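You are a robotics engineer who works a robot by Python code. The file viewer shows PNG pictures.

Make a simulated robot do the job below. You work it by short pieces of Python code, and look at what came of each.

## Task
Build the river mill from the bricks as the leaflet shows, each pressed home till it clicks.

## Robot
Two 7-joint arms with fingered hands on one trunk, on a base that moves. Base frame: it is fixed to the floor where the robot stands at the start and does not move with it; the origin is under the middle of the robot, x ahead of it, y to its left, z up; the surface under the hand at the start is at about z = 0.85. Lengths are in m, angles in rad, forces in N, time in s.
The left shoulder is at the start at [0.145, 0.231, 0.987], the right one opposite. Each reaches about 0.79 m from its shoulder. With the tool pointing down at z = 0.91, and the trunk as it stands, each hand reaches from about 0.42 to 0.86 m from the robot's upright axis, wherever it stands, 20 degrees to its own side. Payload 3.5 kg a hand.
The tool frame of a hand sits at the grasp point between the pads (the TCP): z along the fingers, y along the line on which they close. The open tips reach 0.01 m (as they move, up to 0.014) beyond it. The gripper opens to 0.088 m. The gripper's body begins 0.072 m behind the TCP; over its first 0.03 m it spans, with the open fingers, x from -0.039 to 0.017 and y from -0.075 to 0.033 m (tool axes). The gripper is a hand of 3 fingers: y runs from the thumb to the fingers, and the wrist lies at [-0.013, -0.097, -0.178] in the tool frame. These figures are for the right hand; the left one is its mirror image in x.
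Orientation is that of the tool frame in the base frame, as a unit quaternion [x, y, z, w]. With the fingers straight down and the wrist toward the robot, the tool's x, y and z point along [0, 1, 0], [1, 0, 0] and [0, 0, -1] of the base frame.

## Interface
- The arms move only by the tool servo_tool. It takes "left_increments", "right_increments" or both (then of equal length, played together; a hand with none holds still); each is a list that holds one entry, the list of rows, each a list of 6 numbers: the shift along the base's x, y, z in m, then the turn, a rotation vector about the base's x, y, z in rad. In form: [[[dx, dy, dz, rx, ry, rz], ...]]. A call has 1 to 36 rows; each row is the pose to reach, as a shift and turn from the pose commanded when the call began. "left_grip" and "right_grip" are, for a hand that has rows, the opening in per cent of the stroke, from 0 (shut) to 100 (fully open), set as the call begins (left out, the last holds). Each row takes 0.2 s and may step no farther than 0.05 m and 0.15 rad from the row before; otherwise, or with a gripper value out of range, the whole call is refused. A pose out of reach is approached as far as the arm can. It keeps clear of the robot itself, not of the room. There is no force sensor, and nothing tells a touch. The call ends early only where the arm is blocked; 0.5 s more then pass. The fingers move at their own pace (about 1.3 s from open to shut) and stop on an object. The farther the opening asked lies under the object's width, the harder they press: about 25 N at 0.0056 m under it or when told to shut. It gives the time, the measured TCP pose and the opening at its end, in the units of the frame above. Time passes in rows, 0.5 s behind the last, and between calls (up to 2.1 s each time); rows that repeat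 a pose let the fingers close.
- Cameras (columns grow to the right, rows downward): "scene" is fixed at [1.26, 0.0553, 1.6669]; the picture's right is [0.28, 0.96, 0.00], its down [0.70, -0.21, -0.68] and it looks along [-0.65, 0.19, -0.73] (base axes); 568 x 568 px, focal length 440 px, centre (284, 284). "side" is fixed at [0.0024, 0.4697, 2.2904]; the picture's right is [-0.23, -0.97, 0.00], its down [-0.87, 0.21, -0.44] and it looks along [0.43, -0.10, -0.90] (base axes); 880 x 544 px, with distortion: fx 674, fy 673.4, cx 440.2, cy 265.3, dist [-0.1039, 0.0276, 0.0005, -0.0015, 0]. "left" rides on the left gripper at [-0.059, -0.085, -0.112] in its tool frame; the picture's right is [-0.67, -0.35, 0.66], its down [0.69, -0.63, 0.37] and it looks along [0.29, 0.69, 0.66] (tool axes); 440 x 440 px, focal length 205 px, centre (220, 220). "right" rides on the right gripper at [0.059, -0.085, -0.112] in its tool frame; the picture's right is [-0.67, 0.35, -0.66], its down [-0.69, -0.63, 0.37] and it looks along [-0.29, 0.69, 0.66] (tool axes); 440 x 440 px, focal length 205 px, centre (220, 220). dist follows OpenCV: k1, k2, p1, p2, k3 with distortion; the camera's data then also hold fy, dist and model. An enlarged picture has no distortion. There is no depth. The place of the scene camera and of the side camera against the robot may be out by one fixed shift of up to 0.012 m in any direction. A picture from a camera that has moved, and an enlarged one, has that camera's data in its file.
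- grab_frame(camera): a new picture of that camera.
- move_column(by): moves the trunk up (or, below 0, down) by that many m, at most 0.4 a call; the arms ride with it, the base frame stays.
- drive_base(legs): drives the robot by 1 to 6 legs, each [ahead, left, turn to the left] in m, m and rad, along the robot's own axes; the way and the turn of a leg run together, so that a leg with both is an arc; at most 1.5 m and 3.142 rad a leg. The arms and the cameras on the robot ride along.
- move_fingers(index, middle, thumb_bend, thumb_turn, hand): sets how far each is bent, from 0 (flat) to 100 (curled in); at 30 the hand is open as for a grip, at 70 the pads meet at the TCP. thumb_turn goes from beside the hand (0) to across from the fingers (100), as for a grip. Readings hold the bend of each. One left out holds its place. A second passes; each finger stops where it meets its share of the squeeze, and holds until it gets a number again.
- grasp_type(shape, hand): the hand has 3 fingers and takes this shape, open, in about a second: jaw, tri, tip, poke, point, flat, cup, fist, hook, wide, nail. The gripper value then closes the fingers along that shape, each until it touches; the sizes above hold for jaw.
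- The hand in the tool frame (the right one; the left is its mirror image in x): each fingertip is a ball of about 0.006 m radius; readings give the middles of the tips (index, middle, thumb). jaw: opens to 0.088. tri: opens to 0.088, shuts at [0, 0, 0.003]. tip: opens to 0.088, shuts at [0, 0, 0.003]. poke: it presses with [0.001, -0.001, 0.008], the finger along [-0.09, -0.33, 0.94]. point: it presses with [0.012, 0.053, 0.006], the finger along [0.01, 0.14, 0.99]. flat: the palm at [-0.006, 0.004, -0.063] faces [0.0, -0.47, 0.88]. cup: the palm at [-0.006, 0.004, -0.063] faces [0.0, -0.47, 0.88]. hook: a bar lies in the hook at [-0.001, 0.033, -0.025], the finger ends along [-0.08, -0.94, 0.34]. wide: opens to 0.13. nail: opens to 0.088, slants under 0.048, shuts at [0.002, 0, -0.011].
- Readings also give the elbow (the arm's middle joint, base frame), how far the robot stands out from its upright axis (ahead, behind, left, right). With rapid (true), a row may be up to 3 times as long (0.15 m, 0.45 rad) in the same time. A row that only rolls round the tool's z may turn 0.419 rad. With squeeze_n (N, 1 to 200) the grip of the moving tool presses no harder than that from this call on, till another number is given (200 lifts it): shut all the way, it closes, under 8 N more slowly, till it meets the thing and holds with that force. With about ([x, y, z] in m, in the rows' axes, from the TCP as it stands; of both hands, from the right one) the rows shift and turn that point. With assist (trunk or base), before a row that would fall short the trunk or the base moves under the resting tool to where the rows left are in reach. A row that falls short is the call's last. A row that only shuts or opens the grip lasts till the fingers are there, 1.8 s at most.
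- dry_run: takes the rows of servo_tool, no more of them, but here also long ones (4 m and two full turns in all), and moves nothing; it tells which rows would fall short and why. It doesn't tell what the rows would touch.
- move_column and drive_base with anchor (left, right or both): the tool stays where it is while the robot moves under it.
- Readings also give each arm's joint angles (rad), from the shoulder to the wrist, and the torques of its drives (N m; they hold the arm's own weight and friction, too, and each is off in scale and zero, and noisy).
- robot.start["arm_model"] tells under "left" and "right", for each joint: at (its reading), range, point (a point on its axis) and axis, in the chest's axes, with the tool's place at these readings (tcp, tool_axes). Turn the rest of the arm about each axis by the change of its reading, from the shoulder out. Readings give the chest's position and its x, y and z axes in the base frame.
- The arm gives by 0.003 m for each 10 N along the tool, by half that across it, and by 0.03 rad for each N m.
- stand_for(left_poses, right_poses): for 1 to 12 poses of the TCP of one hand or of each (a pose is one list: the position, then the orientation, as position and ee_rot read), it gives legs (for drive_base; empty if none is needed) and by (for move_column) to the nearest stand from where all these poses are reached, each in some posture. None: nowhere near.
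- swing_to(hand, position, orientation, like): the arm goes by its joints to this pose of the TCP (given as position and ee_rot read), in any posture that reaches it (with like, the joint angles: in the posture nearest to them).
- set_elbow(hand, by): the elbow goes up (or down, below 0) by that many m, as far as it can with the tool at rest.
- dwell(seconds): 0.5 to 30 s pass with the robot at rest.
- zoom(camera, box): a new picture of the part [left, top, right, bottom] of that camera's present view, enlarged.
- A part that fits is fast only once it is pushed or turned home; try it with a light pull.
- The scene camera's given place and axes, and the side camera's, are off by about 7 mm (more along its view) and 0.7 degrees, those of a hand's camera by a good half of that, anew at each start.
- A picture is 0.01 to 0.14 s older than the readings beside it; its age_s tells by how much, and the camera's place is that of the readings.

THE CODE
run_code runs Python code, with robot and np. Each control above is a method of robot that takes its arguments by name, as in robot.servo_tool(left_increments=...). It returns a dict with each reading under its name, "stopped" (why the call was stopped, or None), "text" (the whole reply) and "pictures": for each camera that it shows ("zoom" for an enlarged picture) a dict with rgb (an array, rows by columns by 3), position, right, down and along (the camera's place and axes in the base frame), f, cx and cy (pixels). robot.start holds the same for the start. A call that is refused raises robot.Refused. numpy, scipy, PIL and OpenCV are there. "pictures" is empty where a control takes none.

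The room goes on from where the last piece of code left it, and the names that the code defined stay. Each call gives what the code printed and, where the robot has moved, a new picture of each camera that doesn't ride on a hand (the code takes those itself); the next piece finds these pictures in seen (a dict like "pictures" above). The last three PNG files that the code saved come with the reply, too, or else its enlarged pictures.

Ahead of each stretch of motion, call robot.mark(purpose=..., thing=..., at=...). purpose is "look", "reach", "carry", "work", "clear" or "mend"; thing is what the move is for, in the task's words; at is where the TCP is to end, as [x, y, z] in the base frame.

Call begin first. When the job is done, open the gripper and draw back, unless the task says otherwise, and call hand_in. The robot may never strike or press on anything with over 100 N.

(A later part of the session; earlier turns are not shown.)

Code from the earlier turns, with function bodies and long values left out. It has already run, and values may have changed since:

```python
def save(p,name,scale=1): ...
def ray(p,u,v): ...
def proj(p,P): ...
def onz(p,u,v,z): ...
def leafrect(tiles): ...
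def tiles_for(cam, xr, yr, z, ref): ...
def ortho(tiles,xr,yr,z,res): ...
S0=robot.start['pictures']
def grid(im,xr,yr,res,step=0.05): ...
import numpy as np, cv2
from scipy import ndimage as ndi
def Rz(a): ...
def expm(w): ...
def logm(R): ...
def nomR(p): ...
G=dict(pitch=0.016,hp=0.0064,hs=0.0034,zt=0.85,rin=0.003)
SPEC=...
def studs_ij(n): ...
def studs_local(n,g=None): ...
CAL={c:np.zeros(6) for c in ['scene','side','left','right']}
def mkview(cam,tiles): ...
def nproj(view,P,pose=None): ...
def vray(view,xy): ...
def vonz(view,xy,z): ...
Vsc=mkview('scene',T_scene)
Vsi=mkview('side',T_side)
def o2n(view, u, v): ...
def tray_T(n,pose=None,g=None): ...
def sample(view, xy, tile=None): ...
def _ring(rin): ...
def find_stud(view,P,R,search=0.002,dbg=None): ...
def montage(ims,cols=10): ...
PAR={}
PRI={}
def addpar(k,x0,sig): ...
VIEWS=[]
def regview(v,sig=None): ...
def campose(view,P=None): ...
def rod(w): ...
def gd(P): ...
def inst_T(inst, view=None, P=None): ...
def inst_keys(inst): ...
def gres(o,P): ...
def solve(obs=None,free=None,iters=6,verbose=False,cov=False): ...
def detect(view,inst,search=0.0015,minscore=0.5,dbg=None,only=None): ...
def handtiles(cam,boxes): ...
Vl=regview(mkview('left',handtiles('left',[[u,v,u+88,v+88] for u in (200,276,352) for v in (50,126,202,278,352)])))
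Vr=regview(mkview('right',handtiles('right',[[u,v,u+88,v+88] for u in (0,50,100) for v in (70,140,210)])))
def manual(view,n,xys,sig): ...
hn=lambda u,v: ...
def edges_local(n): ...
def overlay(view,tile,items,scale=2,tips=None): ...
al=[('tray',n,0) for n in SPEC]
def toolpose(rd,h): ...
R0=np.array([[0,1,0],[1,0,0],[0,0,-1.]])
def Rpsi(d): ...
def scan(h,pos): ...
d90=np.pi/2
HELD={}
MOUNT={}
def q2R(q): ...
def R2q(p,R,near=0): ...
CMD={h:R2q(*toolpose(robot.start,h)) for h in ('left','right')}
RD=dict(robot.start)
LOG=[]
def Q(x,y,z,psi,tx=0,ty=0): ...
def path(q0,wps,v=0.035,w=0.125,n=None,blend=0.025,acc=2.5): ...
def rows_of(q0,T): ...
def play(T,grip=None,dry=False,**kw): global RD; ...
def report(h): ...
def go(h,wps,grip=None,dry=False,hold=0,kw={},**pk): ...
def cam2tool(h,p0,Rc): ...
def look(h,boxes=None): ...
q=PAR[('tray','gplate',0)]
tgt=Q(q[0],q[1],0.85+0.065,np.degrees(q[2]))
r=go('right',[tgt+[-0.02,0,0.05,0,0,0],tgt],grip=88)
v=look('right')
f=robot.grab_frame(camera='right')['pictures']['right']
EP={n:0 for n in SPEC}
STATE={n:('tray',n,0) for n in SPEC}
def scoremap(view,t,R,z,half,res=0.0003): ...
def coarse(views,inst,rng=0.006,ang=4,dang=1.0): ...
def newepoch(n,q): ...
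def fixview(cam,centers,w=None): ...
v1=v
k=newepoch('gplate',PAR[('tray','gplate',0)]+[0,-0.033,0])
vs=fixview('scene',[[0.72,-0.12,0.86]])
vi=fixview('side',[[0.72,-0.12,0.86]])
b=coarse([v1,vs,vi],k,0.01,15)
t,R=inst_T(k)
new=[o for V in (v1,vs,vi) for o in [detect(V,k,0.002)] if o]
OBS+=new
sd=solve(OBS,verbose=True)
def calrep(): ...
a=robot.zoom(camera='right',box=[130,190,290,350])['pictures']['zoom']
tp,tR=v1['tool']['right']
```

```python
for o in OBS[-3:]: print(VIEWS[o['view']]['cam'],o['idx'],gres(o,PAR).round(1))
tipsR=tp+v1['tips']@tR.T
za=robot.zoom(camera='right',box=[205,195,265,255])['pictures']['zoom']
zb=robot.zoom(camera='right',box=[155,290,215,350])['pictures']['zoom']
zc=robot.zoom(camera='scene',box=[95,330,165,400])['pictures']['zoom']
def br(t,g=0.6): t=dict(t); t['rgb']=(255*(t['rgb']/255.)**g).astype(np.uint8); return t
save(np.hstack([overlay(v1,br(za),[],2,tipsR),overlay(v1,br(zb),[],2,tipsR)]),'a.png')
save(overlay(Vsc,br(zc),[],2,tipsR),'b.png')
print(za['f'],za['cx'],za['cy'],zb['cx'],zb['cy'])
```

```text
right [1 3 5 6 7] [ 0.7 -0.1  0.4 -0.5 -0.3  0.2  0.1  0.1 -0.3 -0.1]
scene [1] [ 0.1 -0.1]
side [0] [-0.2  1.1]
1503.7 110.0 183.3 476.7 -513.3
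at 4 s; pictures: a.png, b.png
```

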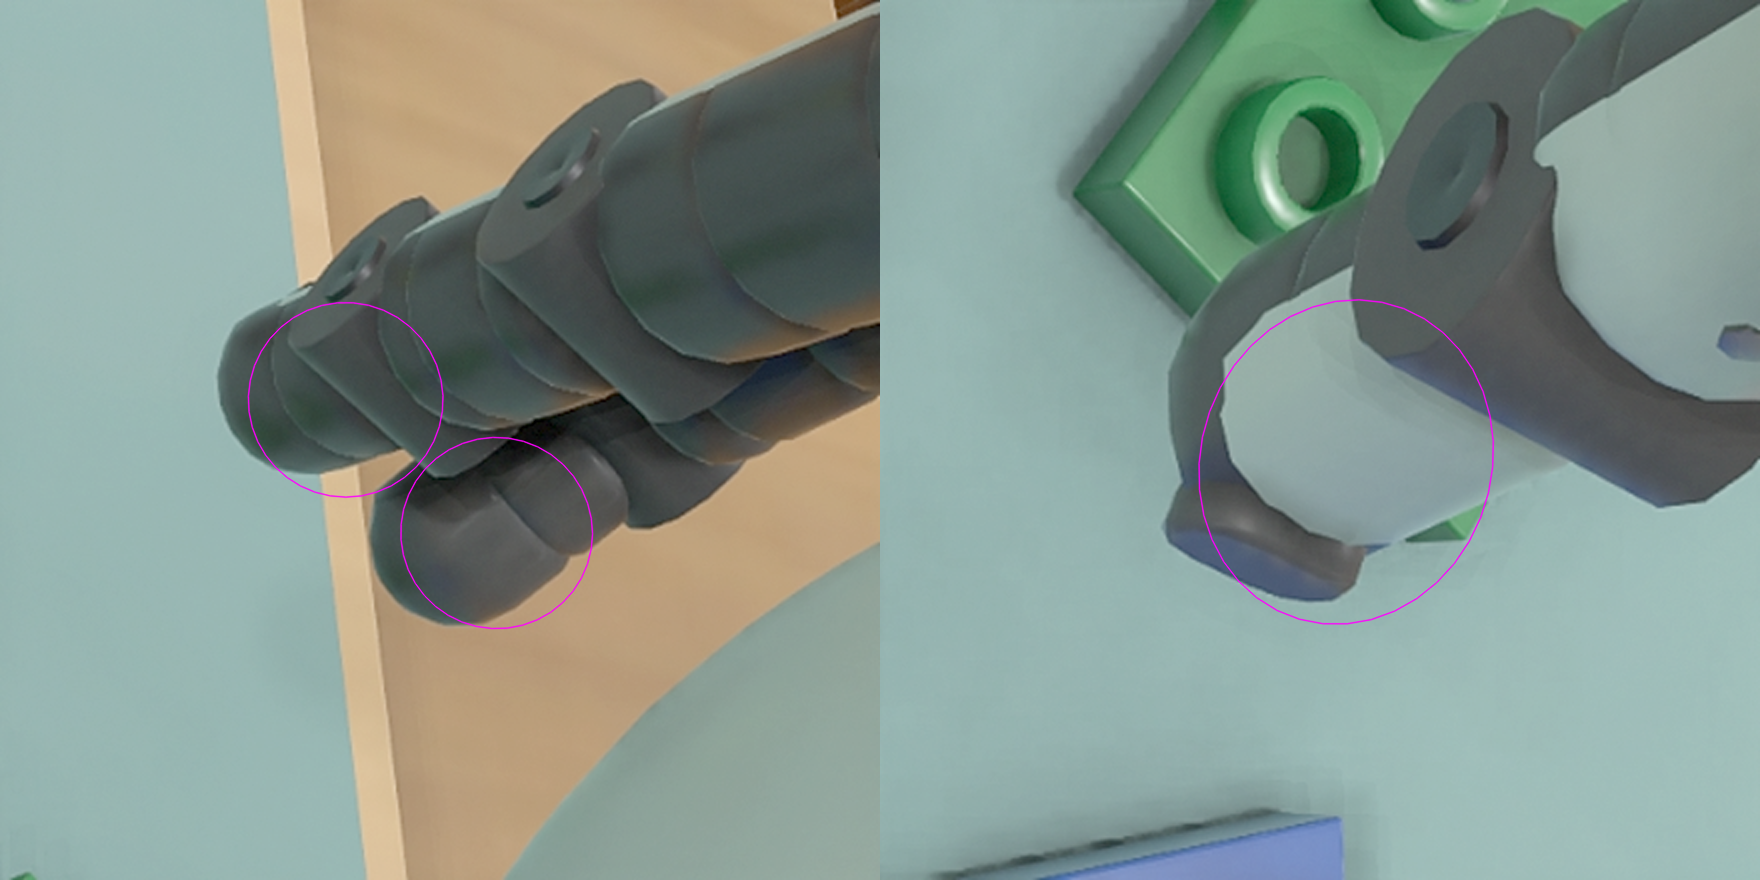

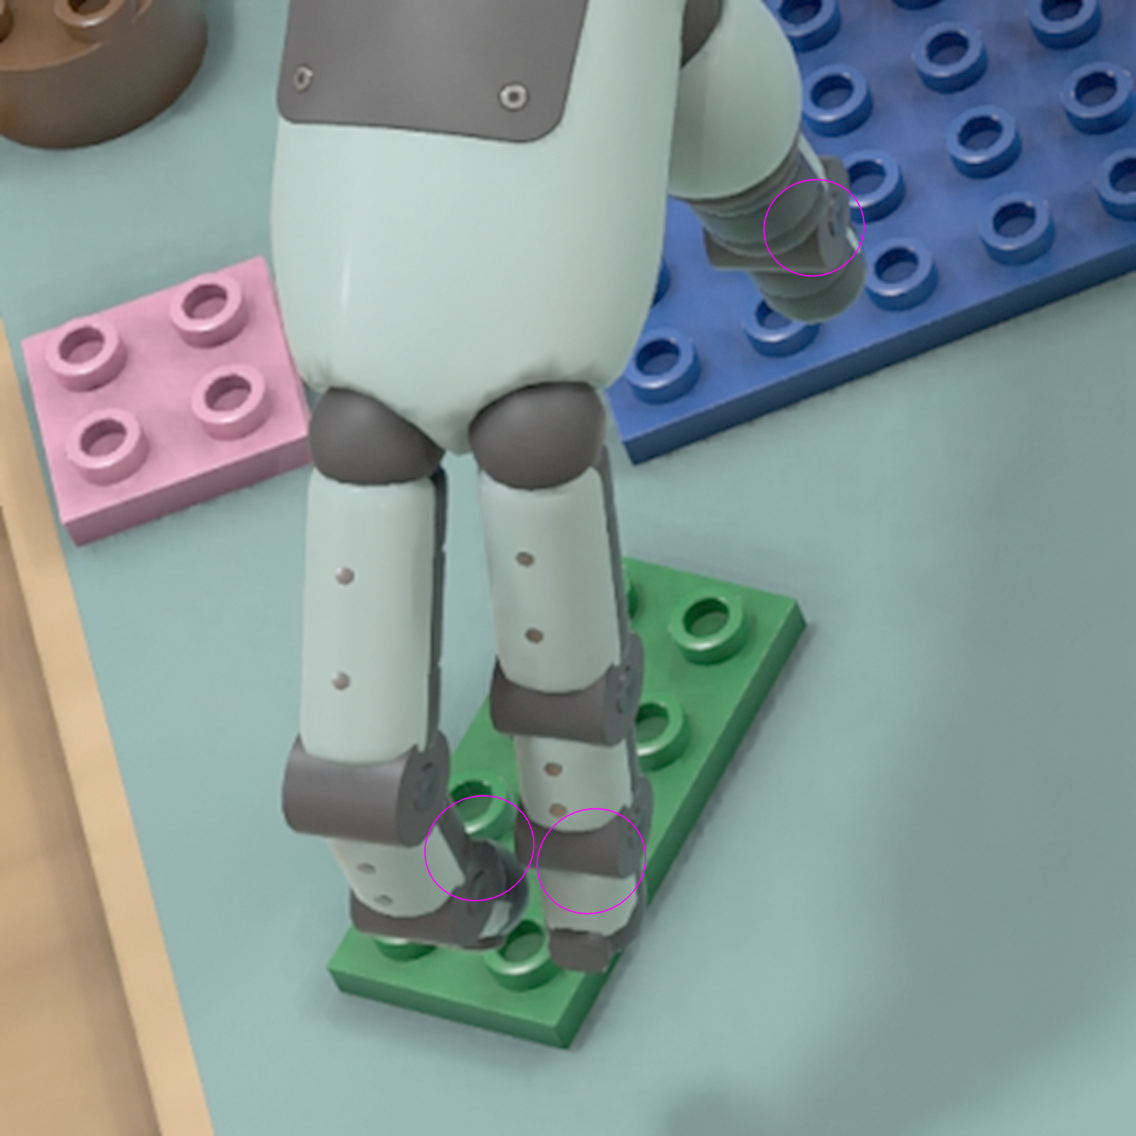

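```python
def zoomat(view,X,half):
    cam=view['cam']; xy=nproj(view,np.asarray(X,float))
    if cam in('scene','side'): p=S0[cam]; u,v_=proj(p,p['position']+nomR(p)@np.r_[xy,1])
    else: u,v_=220+205.1*xy
    hv=half*(0.618 if cam=='side' else 1); Wd,Hd={'scene':(568,568),'side':(880,544)}.get(cam,(440,440))
    u=np.clip(u,half,Wd-half); v_=np.clip(v_,hv,Hd-hv)
    return robot.zoom(camera=cam,box=[int(u-half),int(v_-hv),int(u-half)+int(2*half),int(v_-hv)+int(2*hv)])['pictures']['zoom']
vl2=look('left'); tpL,tRL=vl2['tool']['left']; tipsL=tpL+vl2['tips']@tRL.T
print(tpL,RD['left_position'],vl2['p0'],Vl['p0'])
zd=zoomat(vl2,tipsL[:2].mean(0),30); ze=zoomat(vl2,tipsL[2],30)
save(np.hstack([overlay(vl2,br(zd),[],2,tipsL),overlay(vl2,br(ze),[],2,tipsL)]),'a.png')
zf=zoomat(Vsc,tipsL.mean(0),35); save(overlay(Vsc,br(zf),[],2,tipsL),'b.png')
zg=zoomat(Vsi,tipsR.mean(0),45); save(overlay(Vsi,br(zg),[],1.6,tipsR),'c.png')
```

```text
[0.51833675 0.22842966 1.08644372] [0.5183, 0.2284, 1.0864] [0.4336 0.1695 1.1976] [0.4338 0.1692 1.1971]
at 4 s; pictures: a.png, b.png, c.png
```

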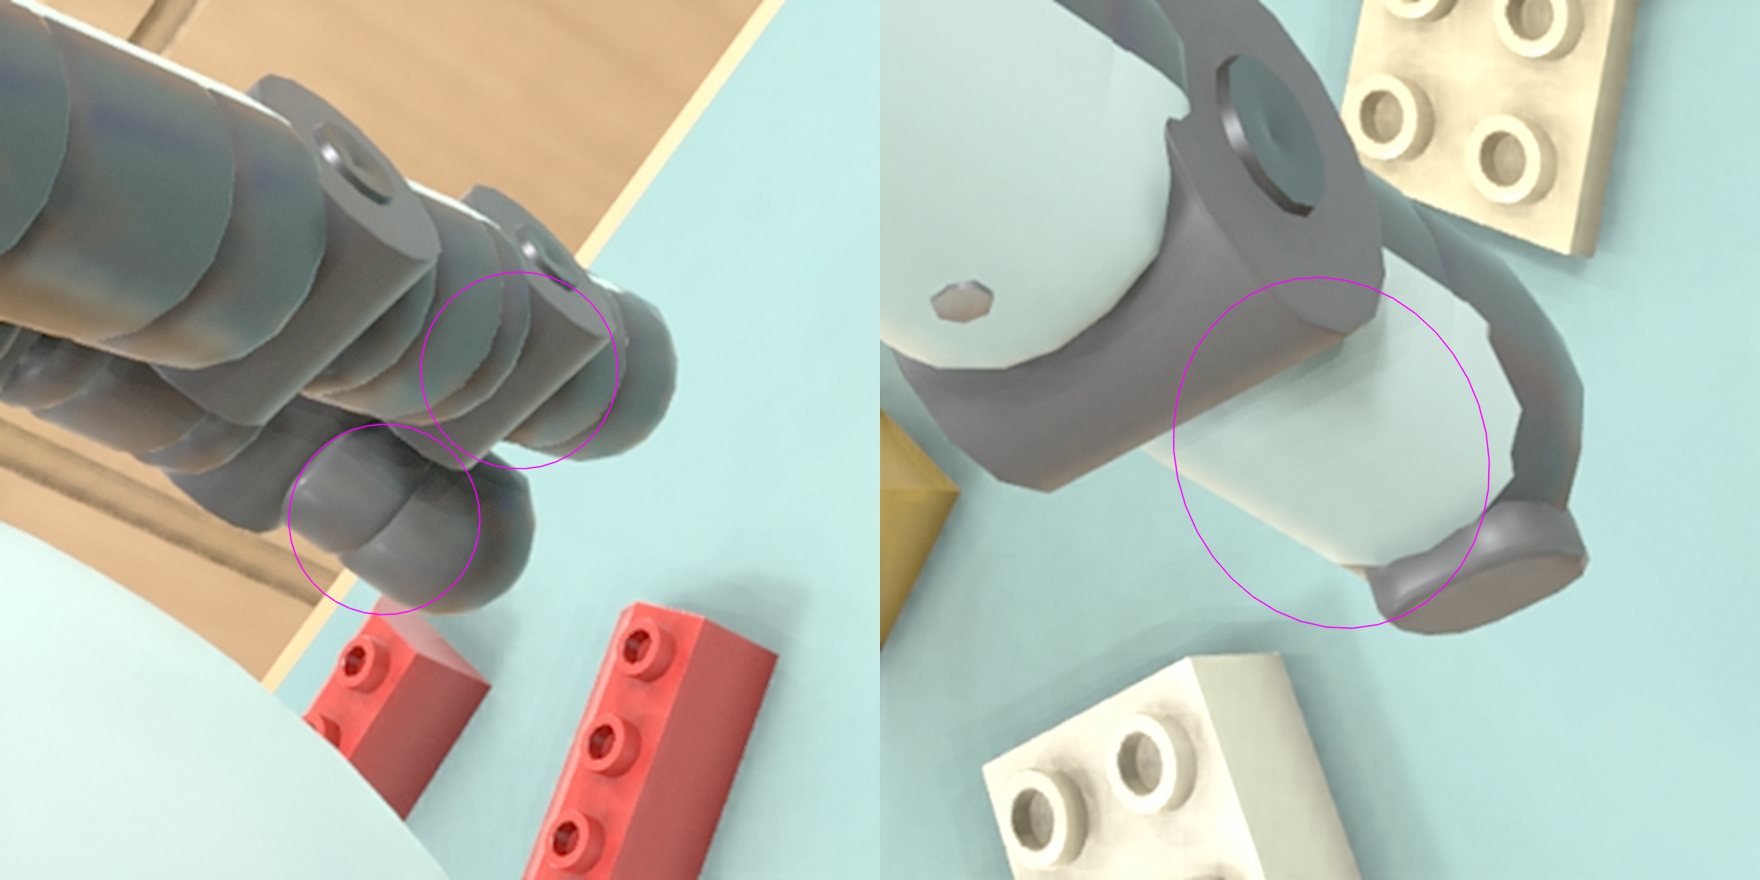

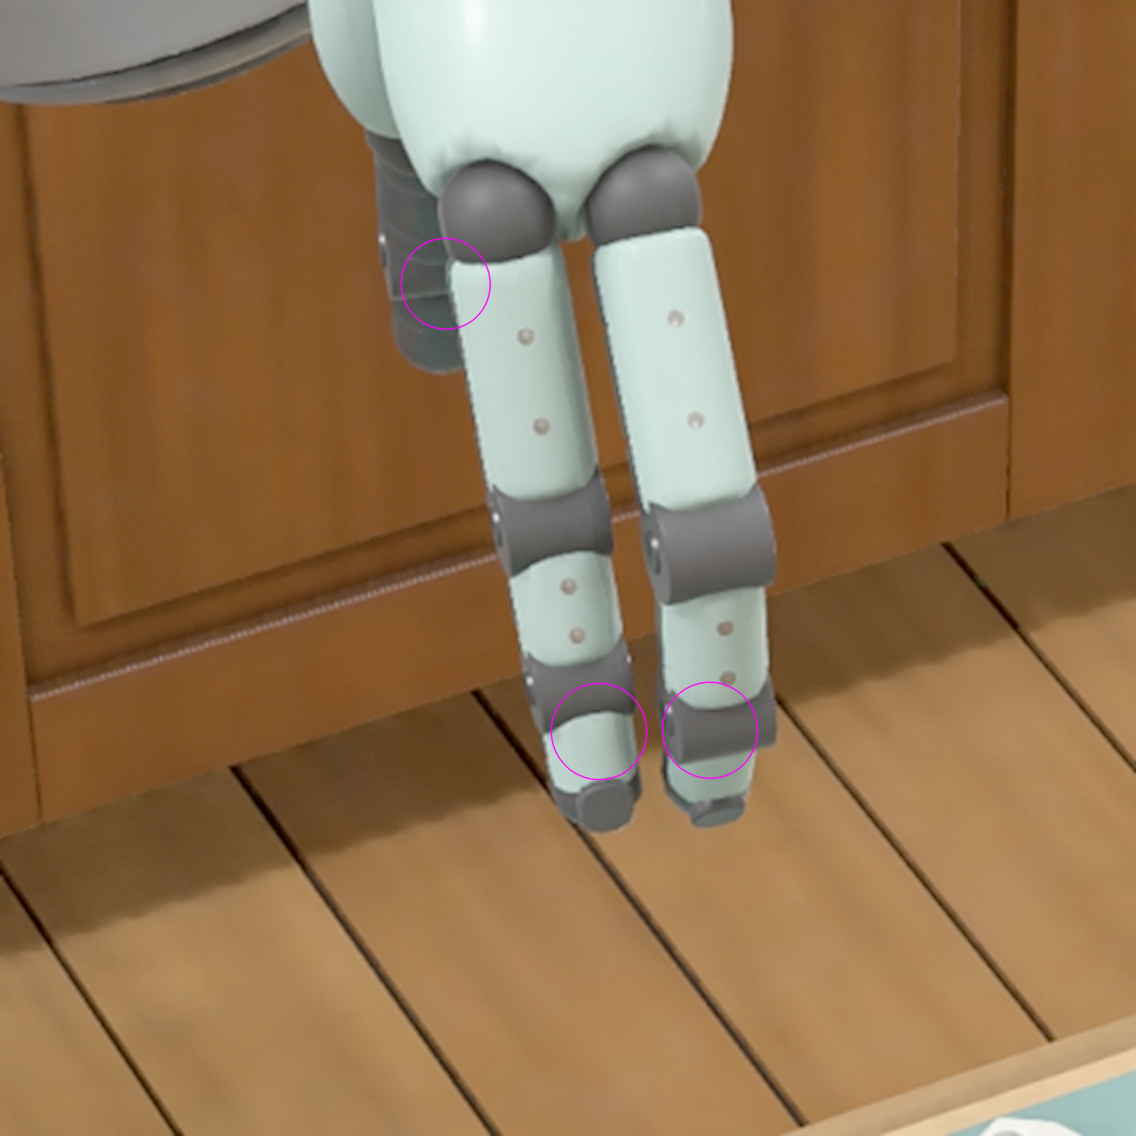

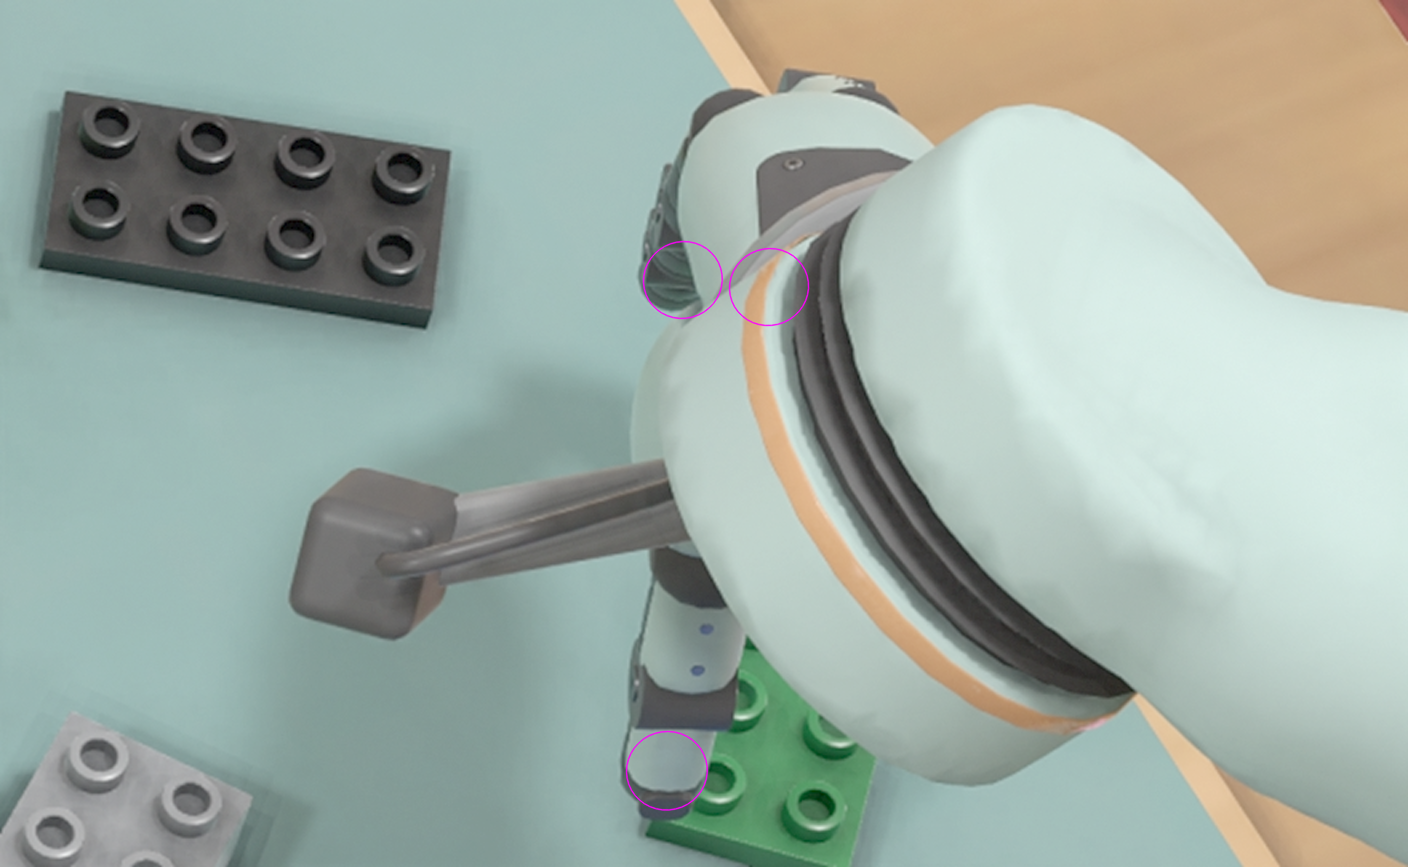

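```python
print(r['pictures'].keys())
for h in ('left','right'):
    if h in r['pictures']:
        p=r['pictures'][h]; print(h,cam2tool(h,p['position'],nomR(p))[0],r[h+'_position'],p['position'])
print(v1['p0'],R2q(*v1['tool']['right']),CMD['right'])
_g0=gres
def gres(o,P):
    if o['inst'][0]=='pts':
        v=VIEWS[o['view']]; return ((nproj(v,o['X'],campose(v,P))-o['xy'])/o['sig'][:,None]).ravel()
    return _g0(o,P)
def inst_keys(inst): return [('tray','base',inst[2])] if inst[0]=='on' else [] if inst[0]=='pts' else [inst]
def ptobs(view,tile,X,uvs,scale,sigm):
    X=np.array(X); xy=np.array([((u/scale-tile['cx'])/tile['f'],(w/scale-tile['cy'])/tile['f']) for u,w in uvs])
    return dict(view=view['id'],inst=('pts','tips'),X=X,xy=xy,idx=np.arange(len(X)),sig=sigm/np.linalg.norm(X-view['p0'],axis=1))
def twin(v):  # same hand view without pose freedom, for points fixed to the tool
    w=mkview(v['cam'],v['tiles'][:1]); return regview(w,[1e-6]*6)
w1=twin(v1); w2=twin(vl2)
TIP=[ptobs(w1,za,tipsR[:2],[(311,380),(463,533)],2,0.0004),ptobs(w1,zb,tipsR[2:],[(438,395)],2,0.0008),
 ptobs(w2,zd,tipsL[:2],[(585,368),(443,521)],2,0.0004),ptobs(w2,ze,tipsL[2:],[(550,405)],2,0.0008),
 ptobs(Vsc,zc,tipsR,[(596,905),(476,894),(813,271)],2,0.0009),ptobs(Vsc,zf,tipsL,[(596,778),(710,772),(440,329)],2,0.0009),
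 ptobs(Vsi,zg,tipsR[[0,2]],[(676,274),(660,768)],1.6,0.0009)]
new=[o for n in SPEC for o in [detect(vl2,STATE[n],0.002)] if o]
OBS+=new+TIP
sd=solve(OBS,verbose=True); calrep()
for o in TIP: print(VIEWS[o['view']]['cam'],gres(o,PAR).round(1))
print([ (PAR[('dv',V['id'])]*1e3).round(1) for V in (Vl,Vr,v1,vl2)])
print(PAR[STATE['gplate']],PAR[STATE['base']])
```

```text
dict_keys([])
[ 6.6450e-01 -7.0000e-04  1.0275e+00] [ 0.71857644 -0.08920341  0.91429088 -0.00209434 -0.00309543 -0.41278055] [ 0.72096879 -0.08875524  0.915       0.          0.         -0.41536061]
0 median 0.31 p90 0.84 0.005723447187208755
1 median 0.31 p90 0.75 0.00034082563755492493
2 median 0.32 p90 0.74 9.40341277252056e-05
3 median 0.32 p90 0.74 1.814835502290276e-05
4 median 0.32 p90 0.74 3.544396965228444e-06
5 median 0.32 p90 0.74 7.701917378691622e-07
scene [-2.3  3.  12.6  1.4  0.2  0. ] [0.6 0.4 0.7 0.2 0.7 0.7]
side [  3.6  10.8  -0.1   6.5 -13.5  -2.2] [0.9 0.5 1.1 0.2 0.5 0.9]
left [-4.4 -1.4 -5.4  2.5  2.   3. ] [0.3 0.3 0.4 0.9 0.8 1. ]
right [-0.7 -3.1 -7.9 -1.3 -4.7  1.3] [0.3 0.3 0.4 0.9 0.8 1. ]
[ 15.978   6.406   3.4   858.474] [0.013 0.009 0.2   0.405]
right [ 0.1  3.5 -0.6 -0.1]
right [0.3 0.6]
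left [-1.2  0.   0.1 -1.1]
left [-2.  -1.2]
scene [-0.2 -0.3  1.  -0.6  0.5 -0.5]
scene [ 0.  -0.4 -0.4  0.3  0.5 -0.5]
side [0.2 1.6 0.3 0.7]
[array([-0.2, -0. , -0.1, -0.1,  0.3,  0.1]), array([ 0.1,  0.6,  0.1,  0.7, -0.5,  0. ]), array([-0. , -0.4,  0.1, -0.4,  0.2,  0.4]), array([-0.2, -0. , -0.1, -0.1,  0.5,  0. ])]
[ 0.71156074 -0.11518005 -0.54980181] [ 0.57167612 -0.0581072   0.19050195]
at 4 s; pictures: none, as the robot has not moved
```

```python
ERR={h:np.zeros(6) for h in ('left','right')}
def upd_err(v):
    h=v['cam']; ERR[h]=R2q(*v['tool'][h],near=CMD[h][5])-CMD[h]; return ERR[h]
upd_err(v1); upd_err(vl2); print(ERR)
def grasp_q(n,psi,hc,h,off=(0,0),tipz=0.003,inst=None):
    # psi: wanted heading (deg) snapped to the part's axes; hc: height of the tip centres over the part's bottom; off: along the part's axes
    t,R=inst_T(inst or STATE[n]); yaw=np.degrees(np.arctan2(R[1,0],R[0,0])); ps=yaw+90*np.round((psi-yaw)/90)
    p=t+R@[off[0],off[1],hc+tipz]+Rpsi(ps)@[0.001 if h=='right' else -0.001,0,0]
    return Q(*p,ps)
gq=grasp_q('gplate',-31,0.0075,'right'); print(gq)
robot.mark(purpose='reach',thing='green 2x4 plate',at=gq[:3].tolist())
c=gq-ERR['right']
r=go('right',[c+[0,0,0.028,0,0,0],c+[0,0,0.002,0,0,0]],grip=82,v=0.015,blend=0.012,hold=1)
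v=look('right'); print('cam tool',R2q(*v['tool']['right']).round(4),'err',(upd_err(v)*1e3).round(1))
def relview(v,n,inst=None):
    # part pose in the true tool frame of this view
    h=v['cam']; dv=PAR[('dv',v['id'])]; tp,tR=v['tool'][h]; D=rod(dv[3:]); tp=v['p0']+dv[:3]+D@(tp-v['p0']); tR=D@tR
    t,R=inst_T(inst or STATE[n],v); return tR.T@(t-tp),tR.T@R
def truetool(v):
    h=v['cam']; dv=PAR[('dv',v['id'])]; tp,tR=v['tool'][h]; D=rod(dv[3:]); return v['p0']+dv[:3]+D@(tp-v['p0']),D@tR
def absorb(v,names=None,searches=(0.003,0.0012),full=True):
    global sd
    for s in searches:
        new=[o for n in (names or STATE) for o in [detect(v,STATE[n],s)] if o]
        solve(new,free=lambda k:k==('dv',v['id']))
    good=[]
    for o in new:
        e=np.hypot(*gres(o,PAR).reshape(-1,2).T); good.append((o['inst'][1],len(e),float(np.median(e).round(1))))
    print(good,'dv',(PAR[('dv',v['id'])]*1e3).round(1)); OBS.extend(new)
    if full: sd=solve(OBS); print('after full: dv',(PAR[('dv',v['id'])]*1e3).round(1))
    return new
absorb(v); calrep()
t,R=relview(v,'gplate'); print('plate in tool',(t*1e3).round(1),R.round(3))
def show(v,box=None,items=None,name='a.png',scale=2,g=0.8):
    h=v['cam']; box=box or ([90,170,280,360] if h=='right' else [160,170,350,360])
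    a=robot.zoom(camera=h,box=box)['pictures']['zoom']; tp,tR=truetool(v)
    im=overlay(v,br(a,g),list(STATE.values()) if items is None else items,scale,tp+v['tips']@tR.T)
    if name: save(im,name)
    return im
show(v);
```

```text
{'left': array([-1.63247994e-04,  3.29663101e-04,  5.43724126e-04,  7.17564702e-05,
       -4.66019560e-04,  2.57563659e-04]), 'right': array([-0.00239235, -0.00044817, -0.00070912, -0.00209434, -0.00309543,
        0.00258006])}
[ 0.71208326 -0.11432742  0.86897437  0.          0.         -0.54980181]
right t 5.3 pos [ 0.7138 -0.117   0.8712] psi -31.5 err mm [-0.7 -3.1 -0.5] mrad [-1. -5.  3.] gap 0.0695 tips [[4.9, 42.0, 2.7], [-8.7, 42.6, 3.5], [-0.1, -42.5, 2.2]]
cam tool [ 7.111e-01 -1.143e-01  8.693e-01  3.000e-03  7.000e-04 -5.488e-01] err [-3.4 -0.4 -2.4  0.9 -2.4  3.6]
[('base', 9, 0.5), ('gplate', 7, 0.5), ('gray1', 1, 1.1), ('pink', 4, 0.4), ('black', 8, 0.5), ('lime', 4, 0.5)] dv [ 0.8 -0.6  1.8 -0.7 -1.1 -0.1]
after full: dv [ 0.6 -0.4  1.2 -0.6 -0.8 -0. ]
scene [-2.1  3.  12.4  1.3  0.2 -0. ] [0.6 0.4 0.6 0.1 0.7 0.7]
side [  3.2  11.   -0.8   6.4 -13.5  -2.2] [0.8 0.5 1.1 0.2 0.5 0.8]
left [-4.4 -1.2 -5.4  2.6  2.1  3. ] [0.3 0.3 0.4 0.9 0.8 0.9]
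right [-0.4 -3.4 -8.  -1.2 -4.7  1.4] [0.3 0.3 0.3 0.8 0.7 0.8]
[ 15.988   6.413   3.4   858.078] [0.011 0.009 0.2   0.395]
plate in tool [-0.4 -0.1 12.5] [[-0.001  1.     0.002]
 [ 1.     0.001 -0.001]
 [-0.001  0.002 -1.   ]]
at 5 s; pictures: scene, side, a.png
```

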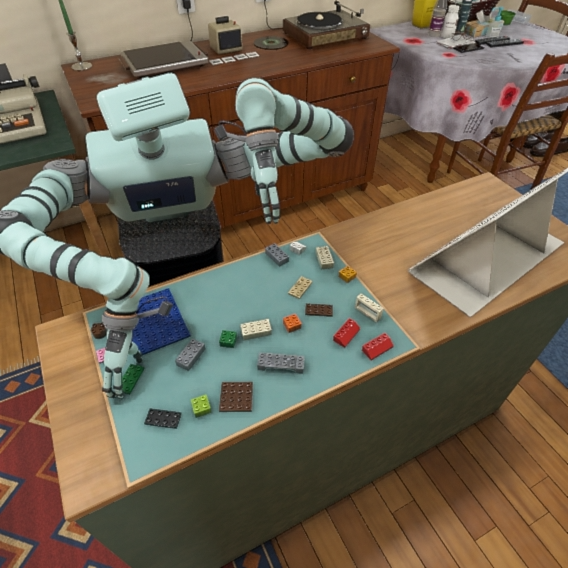

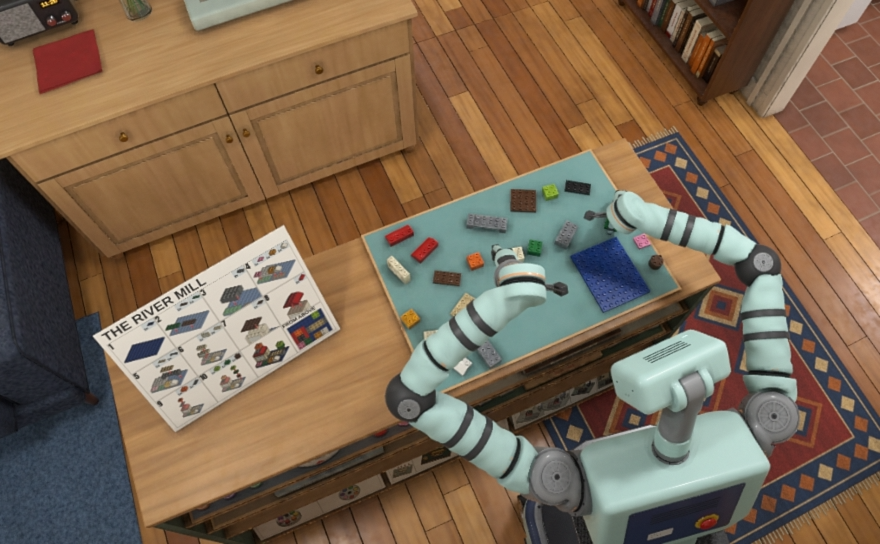

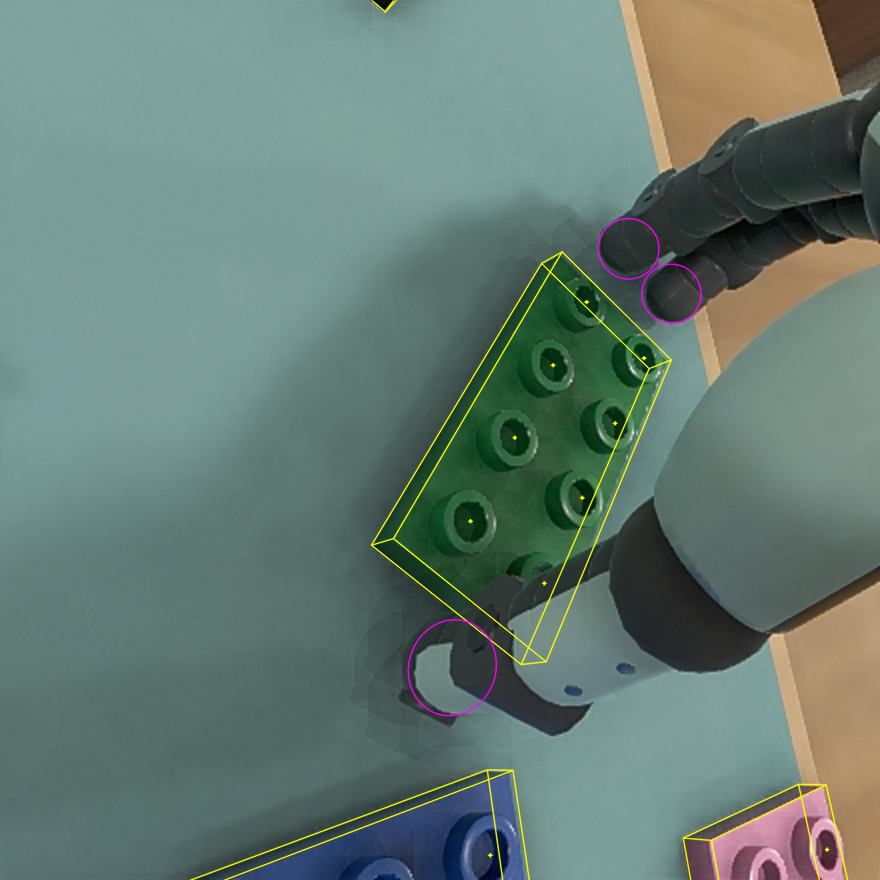

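```python
for V in VIEWS:
    if V['cam'] in('left','right') and PRI[('dv',V['id'])][1][0]>1e-5: PRI[('dv',V['id'])]=(np.zeros(6),np.array([0.0009]*3+[0.002]*3))
_regview=regview
def regview(v,sig=None):
    if sig is None and v['cam'] in('left','right'): sig=[0.0009]*3+[0.002]*3
    return _regview(v,sig)
sd=solve(OBS); calrep()
def upd_err(v):
    h=v['cam']; ERR[h]=R2q(*truetool(v),near=CMD[h][5])-CMD[h]; return ERR[h]
print('err',(upd_err(v)*1e3).round(1))
r=go('right',[CMD['right']+[0,0,-0.0024,0,0,0]],n=1)
r=go('right',[CMD['right']],grip=0,n=1)
v2=look('right'); absorb(v2,[n for n in STATE if n!='gplate'],full=False); print('err',((R2q(*truetool(v2))-CMD['right'])*1e3).round(1))
def held_init(v,n,h,t,R):
    EP[n]+=1; k=('hand',n,EP[n]); HELD[k]=(h,R); addpar(k,np.r_[t,0,0,0],[0.01]*3+[0.2]*3); STATE[n]=k; return k
def fit_held(v,n,searches=(0.003,0.0012),add=True,docoarse=True):
    k=STATE[n]
    if docoarse:
        b=coarse([v],k,0.005,6,1.5); R=rod(PAR[k][3:])@HELD[k][1]; PAR[k][:3]+=R@[b[1],b[2],0]; PAR[k][3:]=logm(R@Rz(b[3])@HELD[k][1].T)
    for s in searches:
        o=detect(v,k,s); s_=solve([o],free=lambda kk:kk==k,iters=10)
    e=np.hypot(*gres(o,PAR).reshape(-1,2).T)
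    print(n,'in hand: n',len(e),'res',e.round(1),'t',(PAR[k][:3]*1e3).round(2),'rot deg',np.degrees(PAR[k][3:]).round(2),'sd',(s_[k][:3]*1e3).round(2),np.degrees(s_[k][3:]).round(2))
    return o
t,R=relview(v2,'gplate'); held_init(v2,'gplate','right',t,R); o=fit_held(v2,'gplate'); show(v2); print(RD['right_bend'])
```

```text
scene [-3.1  3.1 13.3  1.3  1.   0.9] [0.9 0.4 1.1 0.2 0.9 1. ]
side [  2.8  11.    0.8   6.5 -13.   -1.2] [1.1 0.7 1.8 0.2 0.6 1.2]
left [-4.6 -1.4 -4.6  3.4  2.1  3.6] [0.4 0.4 0.7 1.5 1.4 1.6]
right [-0.8 -2.8 -7.8 -1.9 -4.1  2.1] [0.3 0.4 0.6 1.4 1.2 1.4]
[ 15.972   6.405   3.4   858.105] [0.02  0.011 0.2   0.519]
err [-2.7 -0.9 -0.6  0.6 -3.1  3.4]
right t 5.9 pos [ 0.7125 -0.1162  0.87  ] psi -31.5 err mm [-2.  -2.3  0.7] mrad [-1. -5.  3.] gap 0.0695 tips [[4.9, 42.0, 2.7], [-8.7, 42.6, 3.5], [-0.1, -42.5, 2.2]]
right t 7.0 pos [ 0.7138 -0.1168  0.8698] psi -31.5 err mm [-0.7 -2.9  0.5] mrad [-0. -7.  3.] gap 0.0467 tips [[5.5, 27.0, 3.9], [-9.1, 29.7, 2.3], [-0.3, -30.1, 3.0]]
[('base', 6, 0.4), ('gray1', 1, 0.8), ('pink', 4, 0.3), ('black', 8, 0.4), ('lime', 4, 0.3)] dv [-0.1  0.3  0.7  1.   0.  -1.3]
err [-2.1 -1.5  0.4  0.3 -4.8  2.4]
gplate in hand: n 6 res [0.3 0.2 0.7 0.4 0.4 0.2] t [-0.31 -2.38 11.36] rot deg [ 0.16 -0.   -0.2 ] sd [0.29 0.4  0.51] [0.35 0.41 0.13]
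[50.0, 48.0, 49.0, 100.0]
at 7 s; pictures: scene, side, a.png
```

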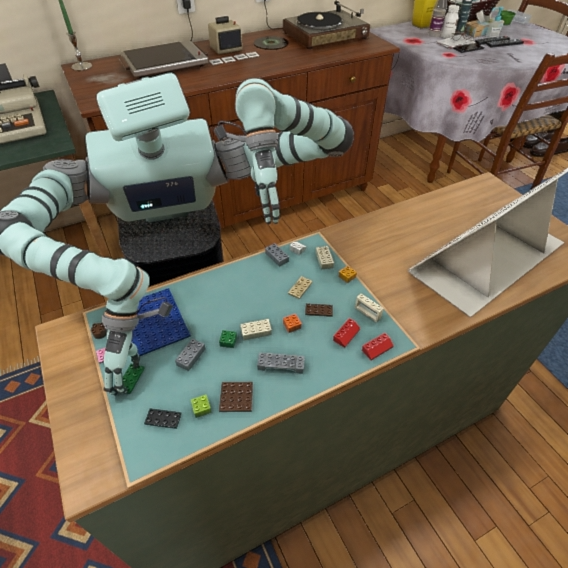

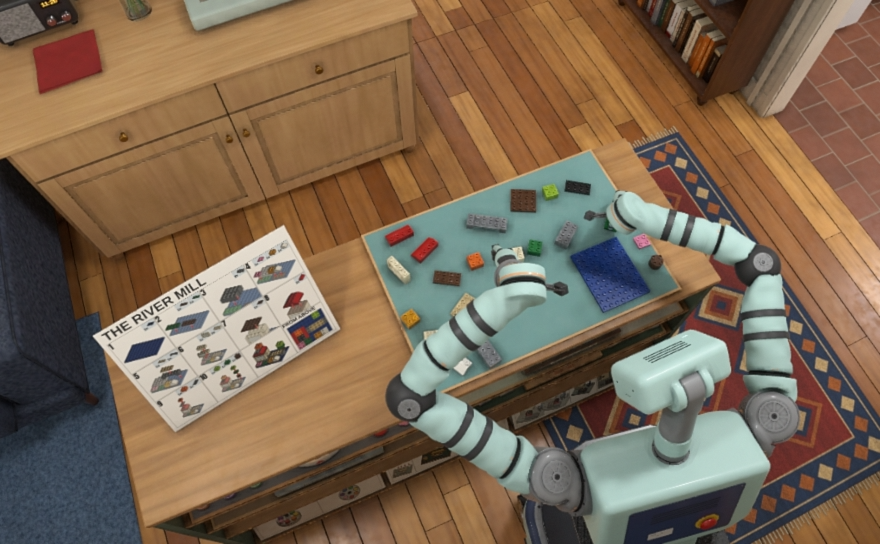

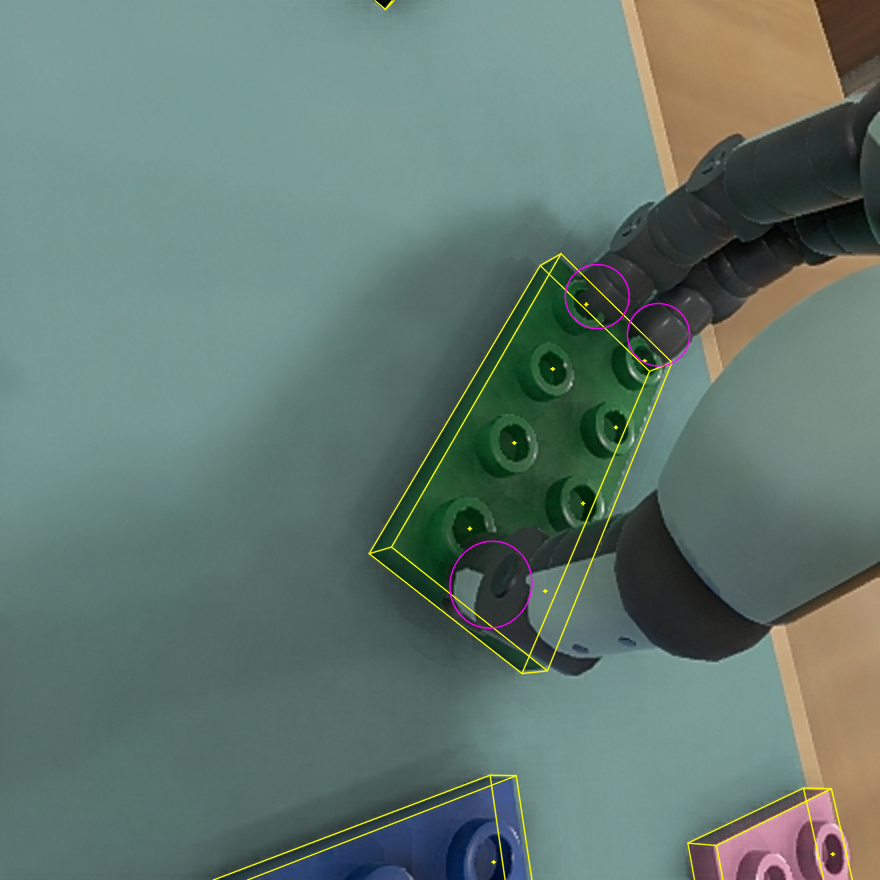

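```python
tp,tR=truetool(v2); tipsR=tp+v2['tips']@tR.T
Vsc['tool']={'right':(tp,tR)}; Vsi['tool']=Vsc['tool']
zc=zoomat(Vsc,tipsR.mean(0),30)
save(overlay(Vsc,br(zc),[STATE['gplate']],2,tipsR),'b.png')
za=zoomat(v2,tipsR[:2].mean(0),30); zb=zoomat(v2,tipsR[2],30)
save(np.hstack([cv2.resize(br(za,0.5)['rgb'],None,fx=2,fy=2),cv2.resize(br(zb,0.5)['rgb'],None,fx=2,fy=2)]),'a.png')
print(RD['right_joint torques'],[l[0]['right_joint torques'] for l in LOG])
```

```text
[12.99, 1.05, 5.0, -0.79, 0.56, 0.27, 0.13] [[15.06, 2.36, 5.68, -2.45, -0.31, -0.02, 0.12], [14.88, 2.54, 5.92, -2.23, -0.34, -0.03, 0.14], [14.85, 3.09, 6.04, -1.95, -0.38, -0.04, 0.17], [12.99, 1.05, 5.0, -0.79, 0.56, 0.27, 0.13]]
at 7 s; pictures: b.png, a.png
```

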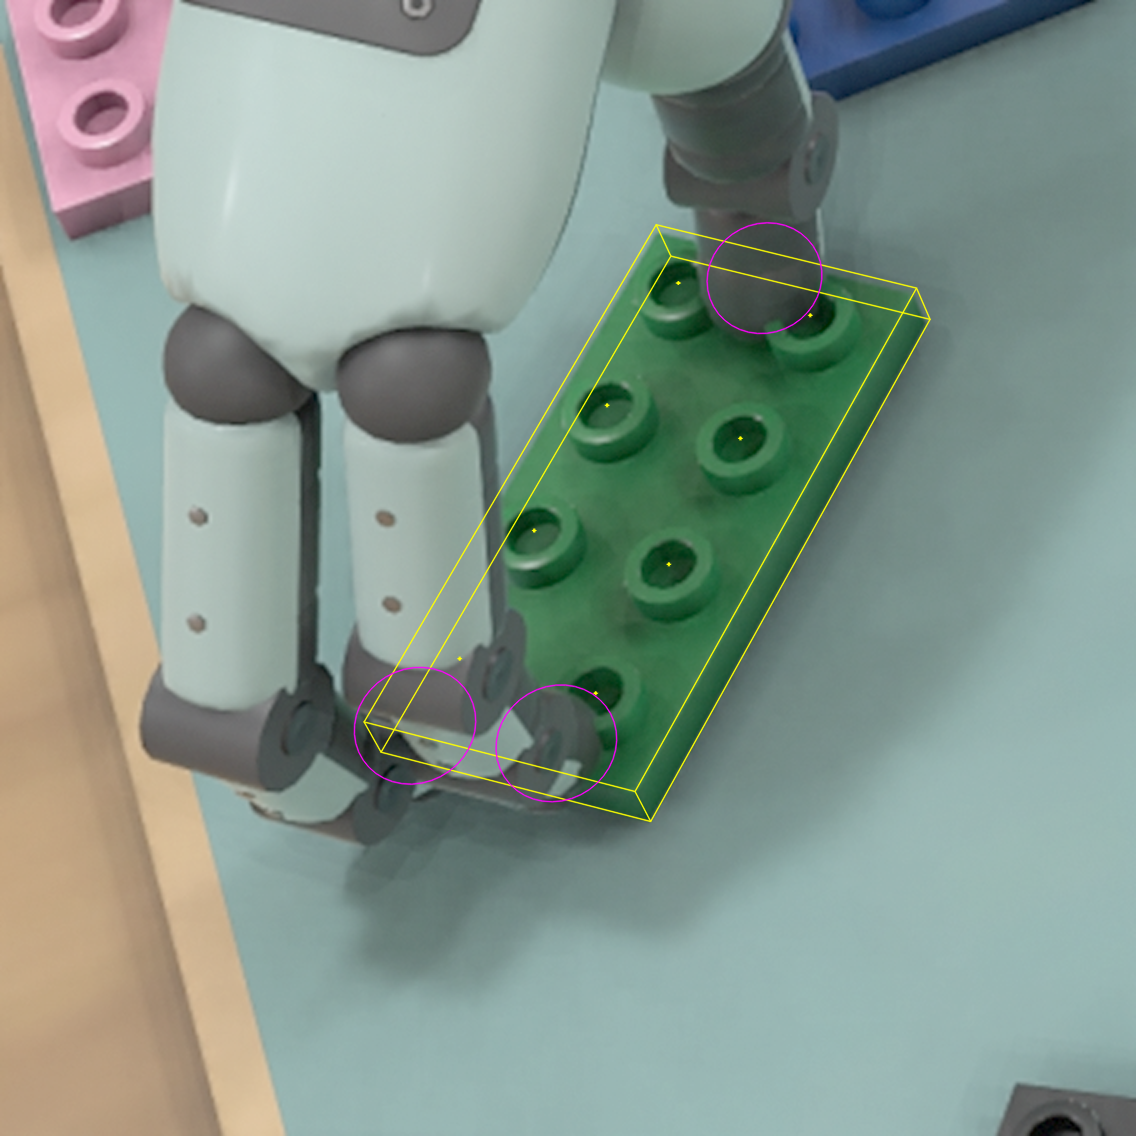

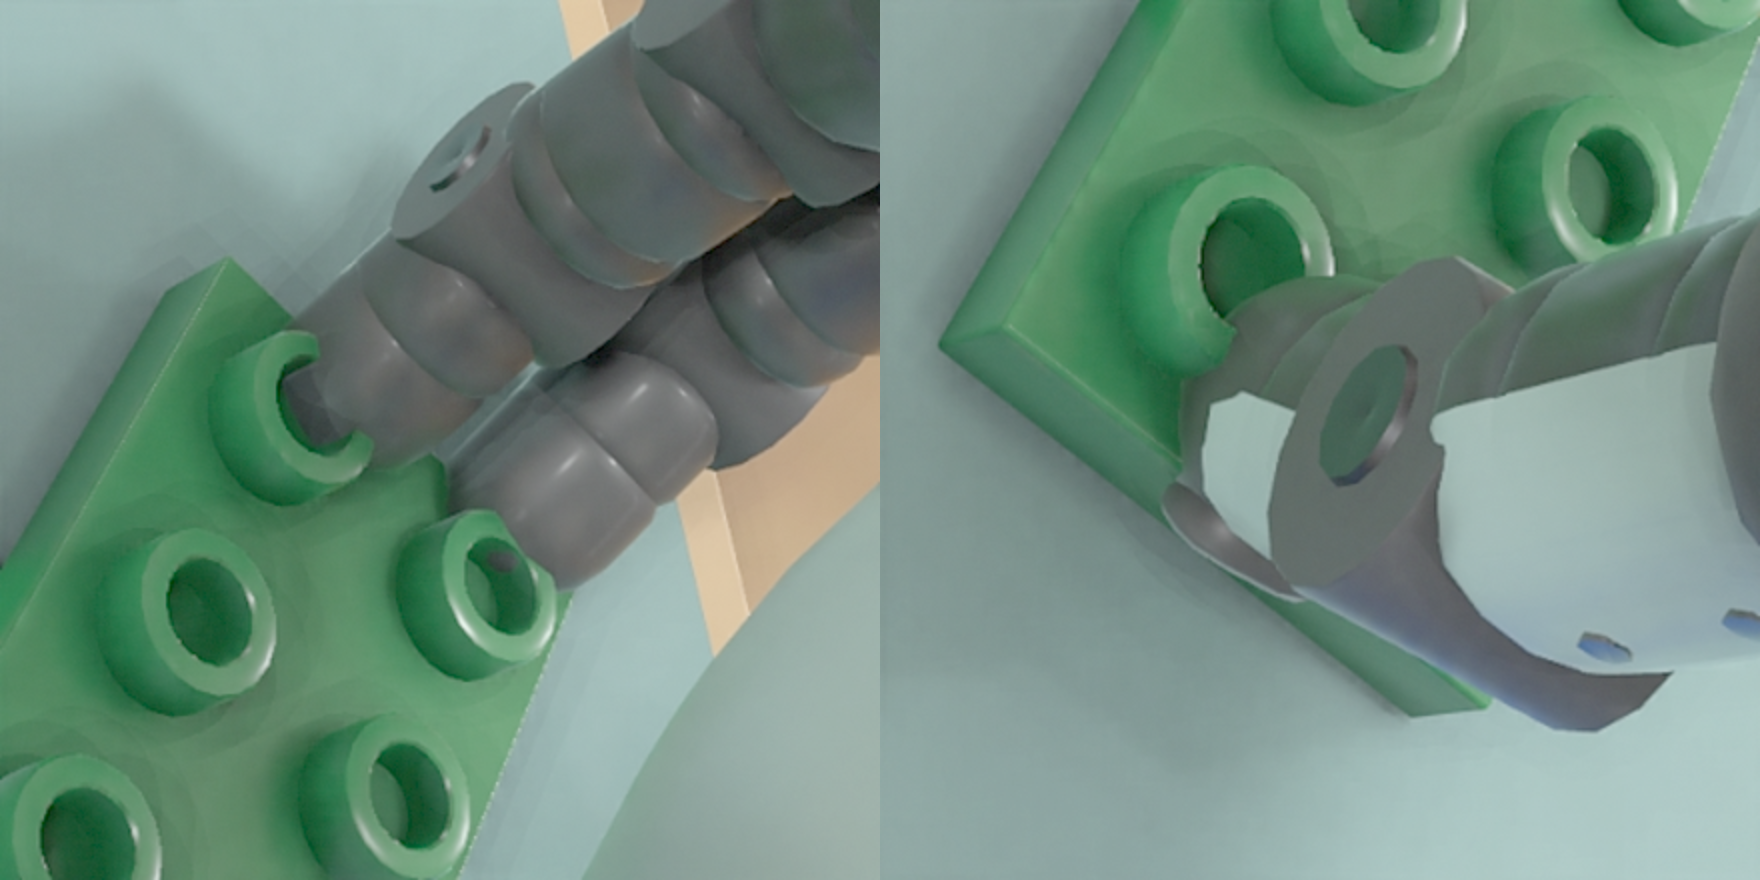

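```python
robot.mark(purpose='mend',thing='green 2x4 plate',at=(CMD['right'][:3]+ERR['right'][:3]+[0,0,-0.003]).tolist())
c=CMD['right'].copy()
r=play({'right':np.array([c,c,c,c+[0,0,-0.001,0,0,0],c+[0,0,-0.003,0,0,0]])},{'right':80})
print(RD['right_joint torques'])
v3=look('right'); absorb(v3,[n for n in STATE if n!='gplate'],full=False)
k=newepoch('gplate',PAR[('tray','gplate',1)]); 
new=[detect(v3,k,0.003)]; solve(new,free=lambda kk:kk==k); 
vs=fixview('scene',[inst_T(k)[0]]); new=[o for V in (v3,vs) for o in [detect(V,k,0.002)] if o]; OBS+=new; sd=solve(OBS); calrep()
print([len(o['idx']) for o in new],PAR[k]-PAR[('tray','gplate',1)])
print('err',((R2q(*truetool(v3))-CMD['right'])*1e3).round(1))
t,R=relview(v3,'gplate'); print('plate in tool',(t*1e3).round(1))
tp,tR=truetool(v3); tipsR=tp+v3['tips']@tR.T
zc=zoomat(Vsc,tipsR.mean(0),32)
save(overlay(Vsc,br(zc),[STATE['gplate']],2,tipsR),'b.png'); show(v3);
```

```text
right t 9.1 pos [ 0.7126 -0.1157  0.8684] psi -31.5 err mm [-1.9 -1.8  2.1] mrad [-3. -6.  3.] gap 0.0704 tips [[4.4, 40.7, 3.8], [-9.0, 41.4, 2.7], [-0.5, -43.0, 1.8]]
[13.36, 2.28, 4.97, -1.95, -0.08, 0.12, 0.17]
[('base', 7, 0.3), ('gray1', 1, 0.7), ('pink', 4, 0.3), ('black', 8, 0.4), ('lime', 4, 0.3)] dv [-0.2  0.3  1.3  0.4 -0.6  0.9]
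Traceback (most recent call last):
  File "code24", line 8, in <module>
    new=[detect(v3,k,0.003)]; solve(new,free=lambda kk:kk==k);
                              ~~~~~^^^^^^^^^^^^^^^^^^^^^^^^^^
  File "code10", line 41, in solve
    for k in okeys(o):
             ~~~~~^^^
  File "code10", line 39, in okeys
    def okeys(o): return [('cal',VIEWS[o['view']]['cam']),('dv',o['view']),'G']+inst_keys(o['inst'])
                                       ~^^^^^^^^
TypeError: 'NoneType' object is not subscriptable
at 9 s; pictures: scene, side, 278_zoom.png, 279_zoom.png, 280_zoom.png
```

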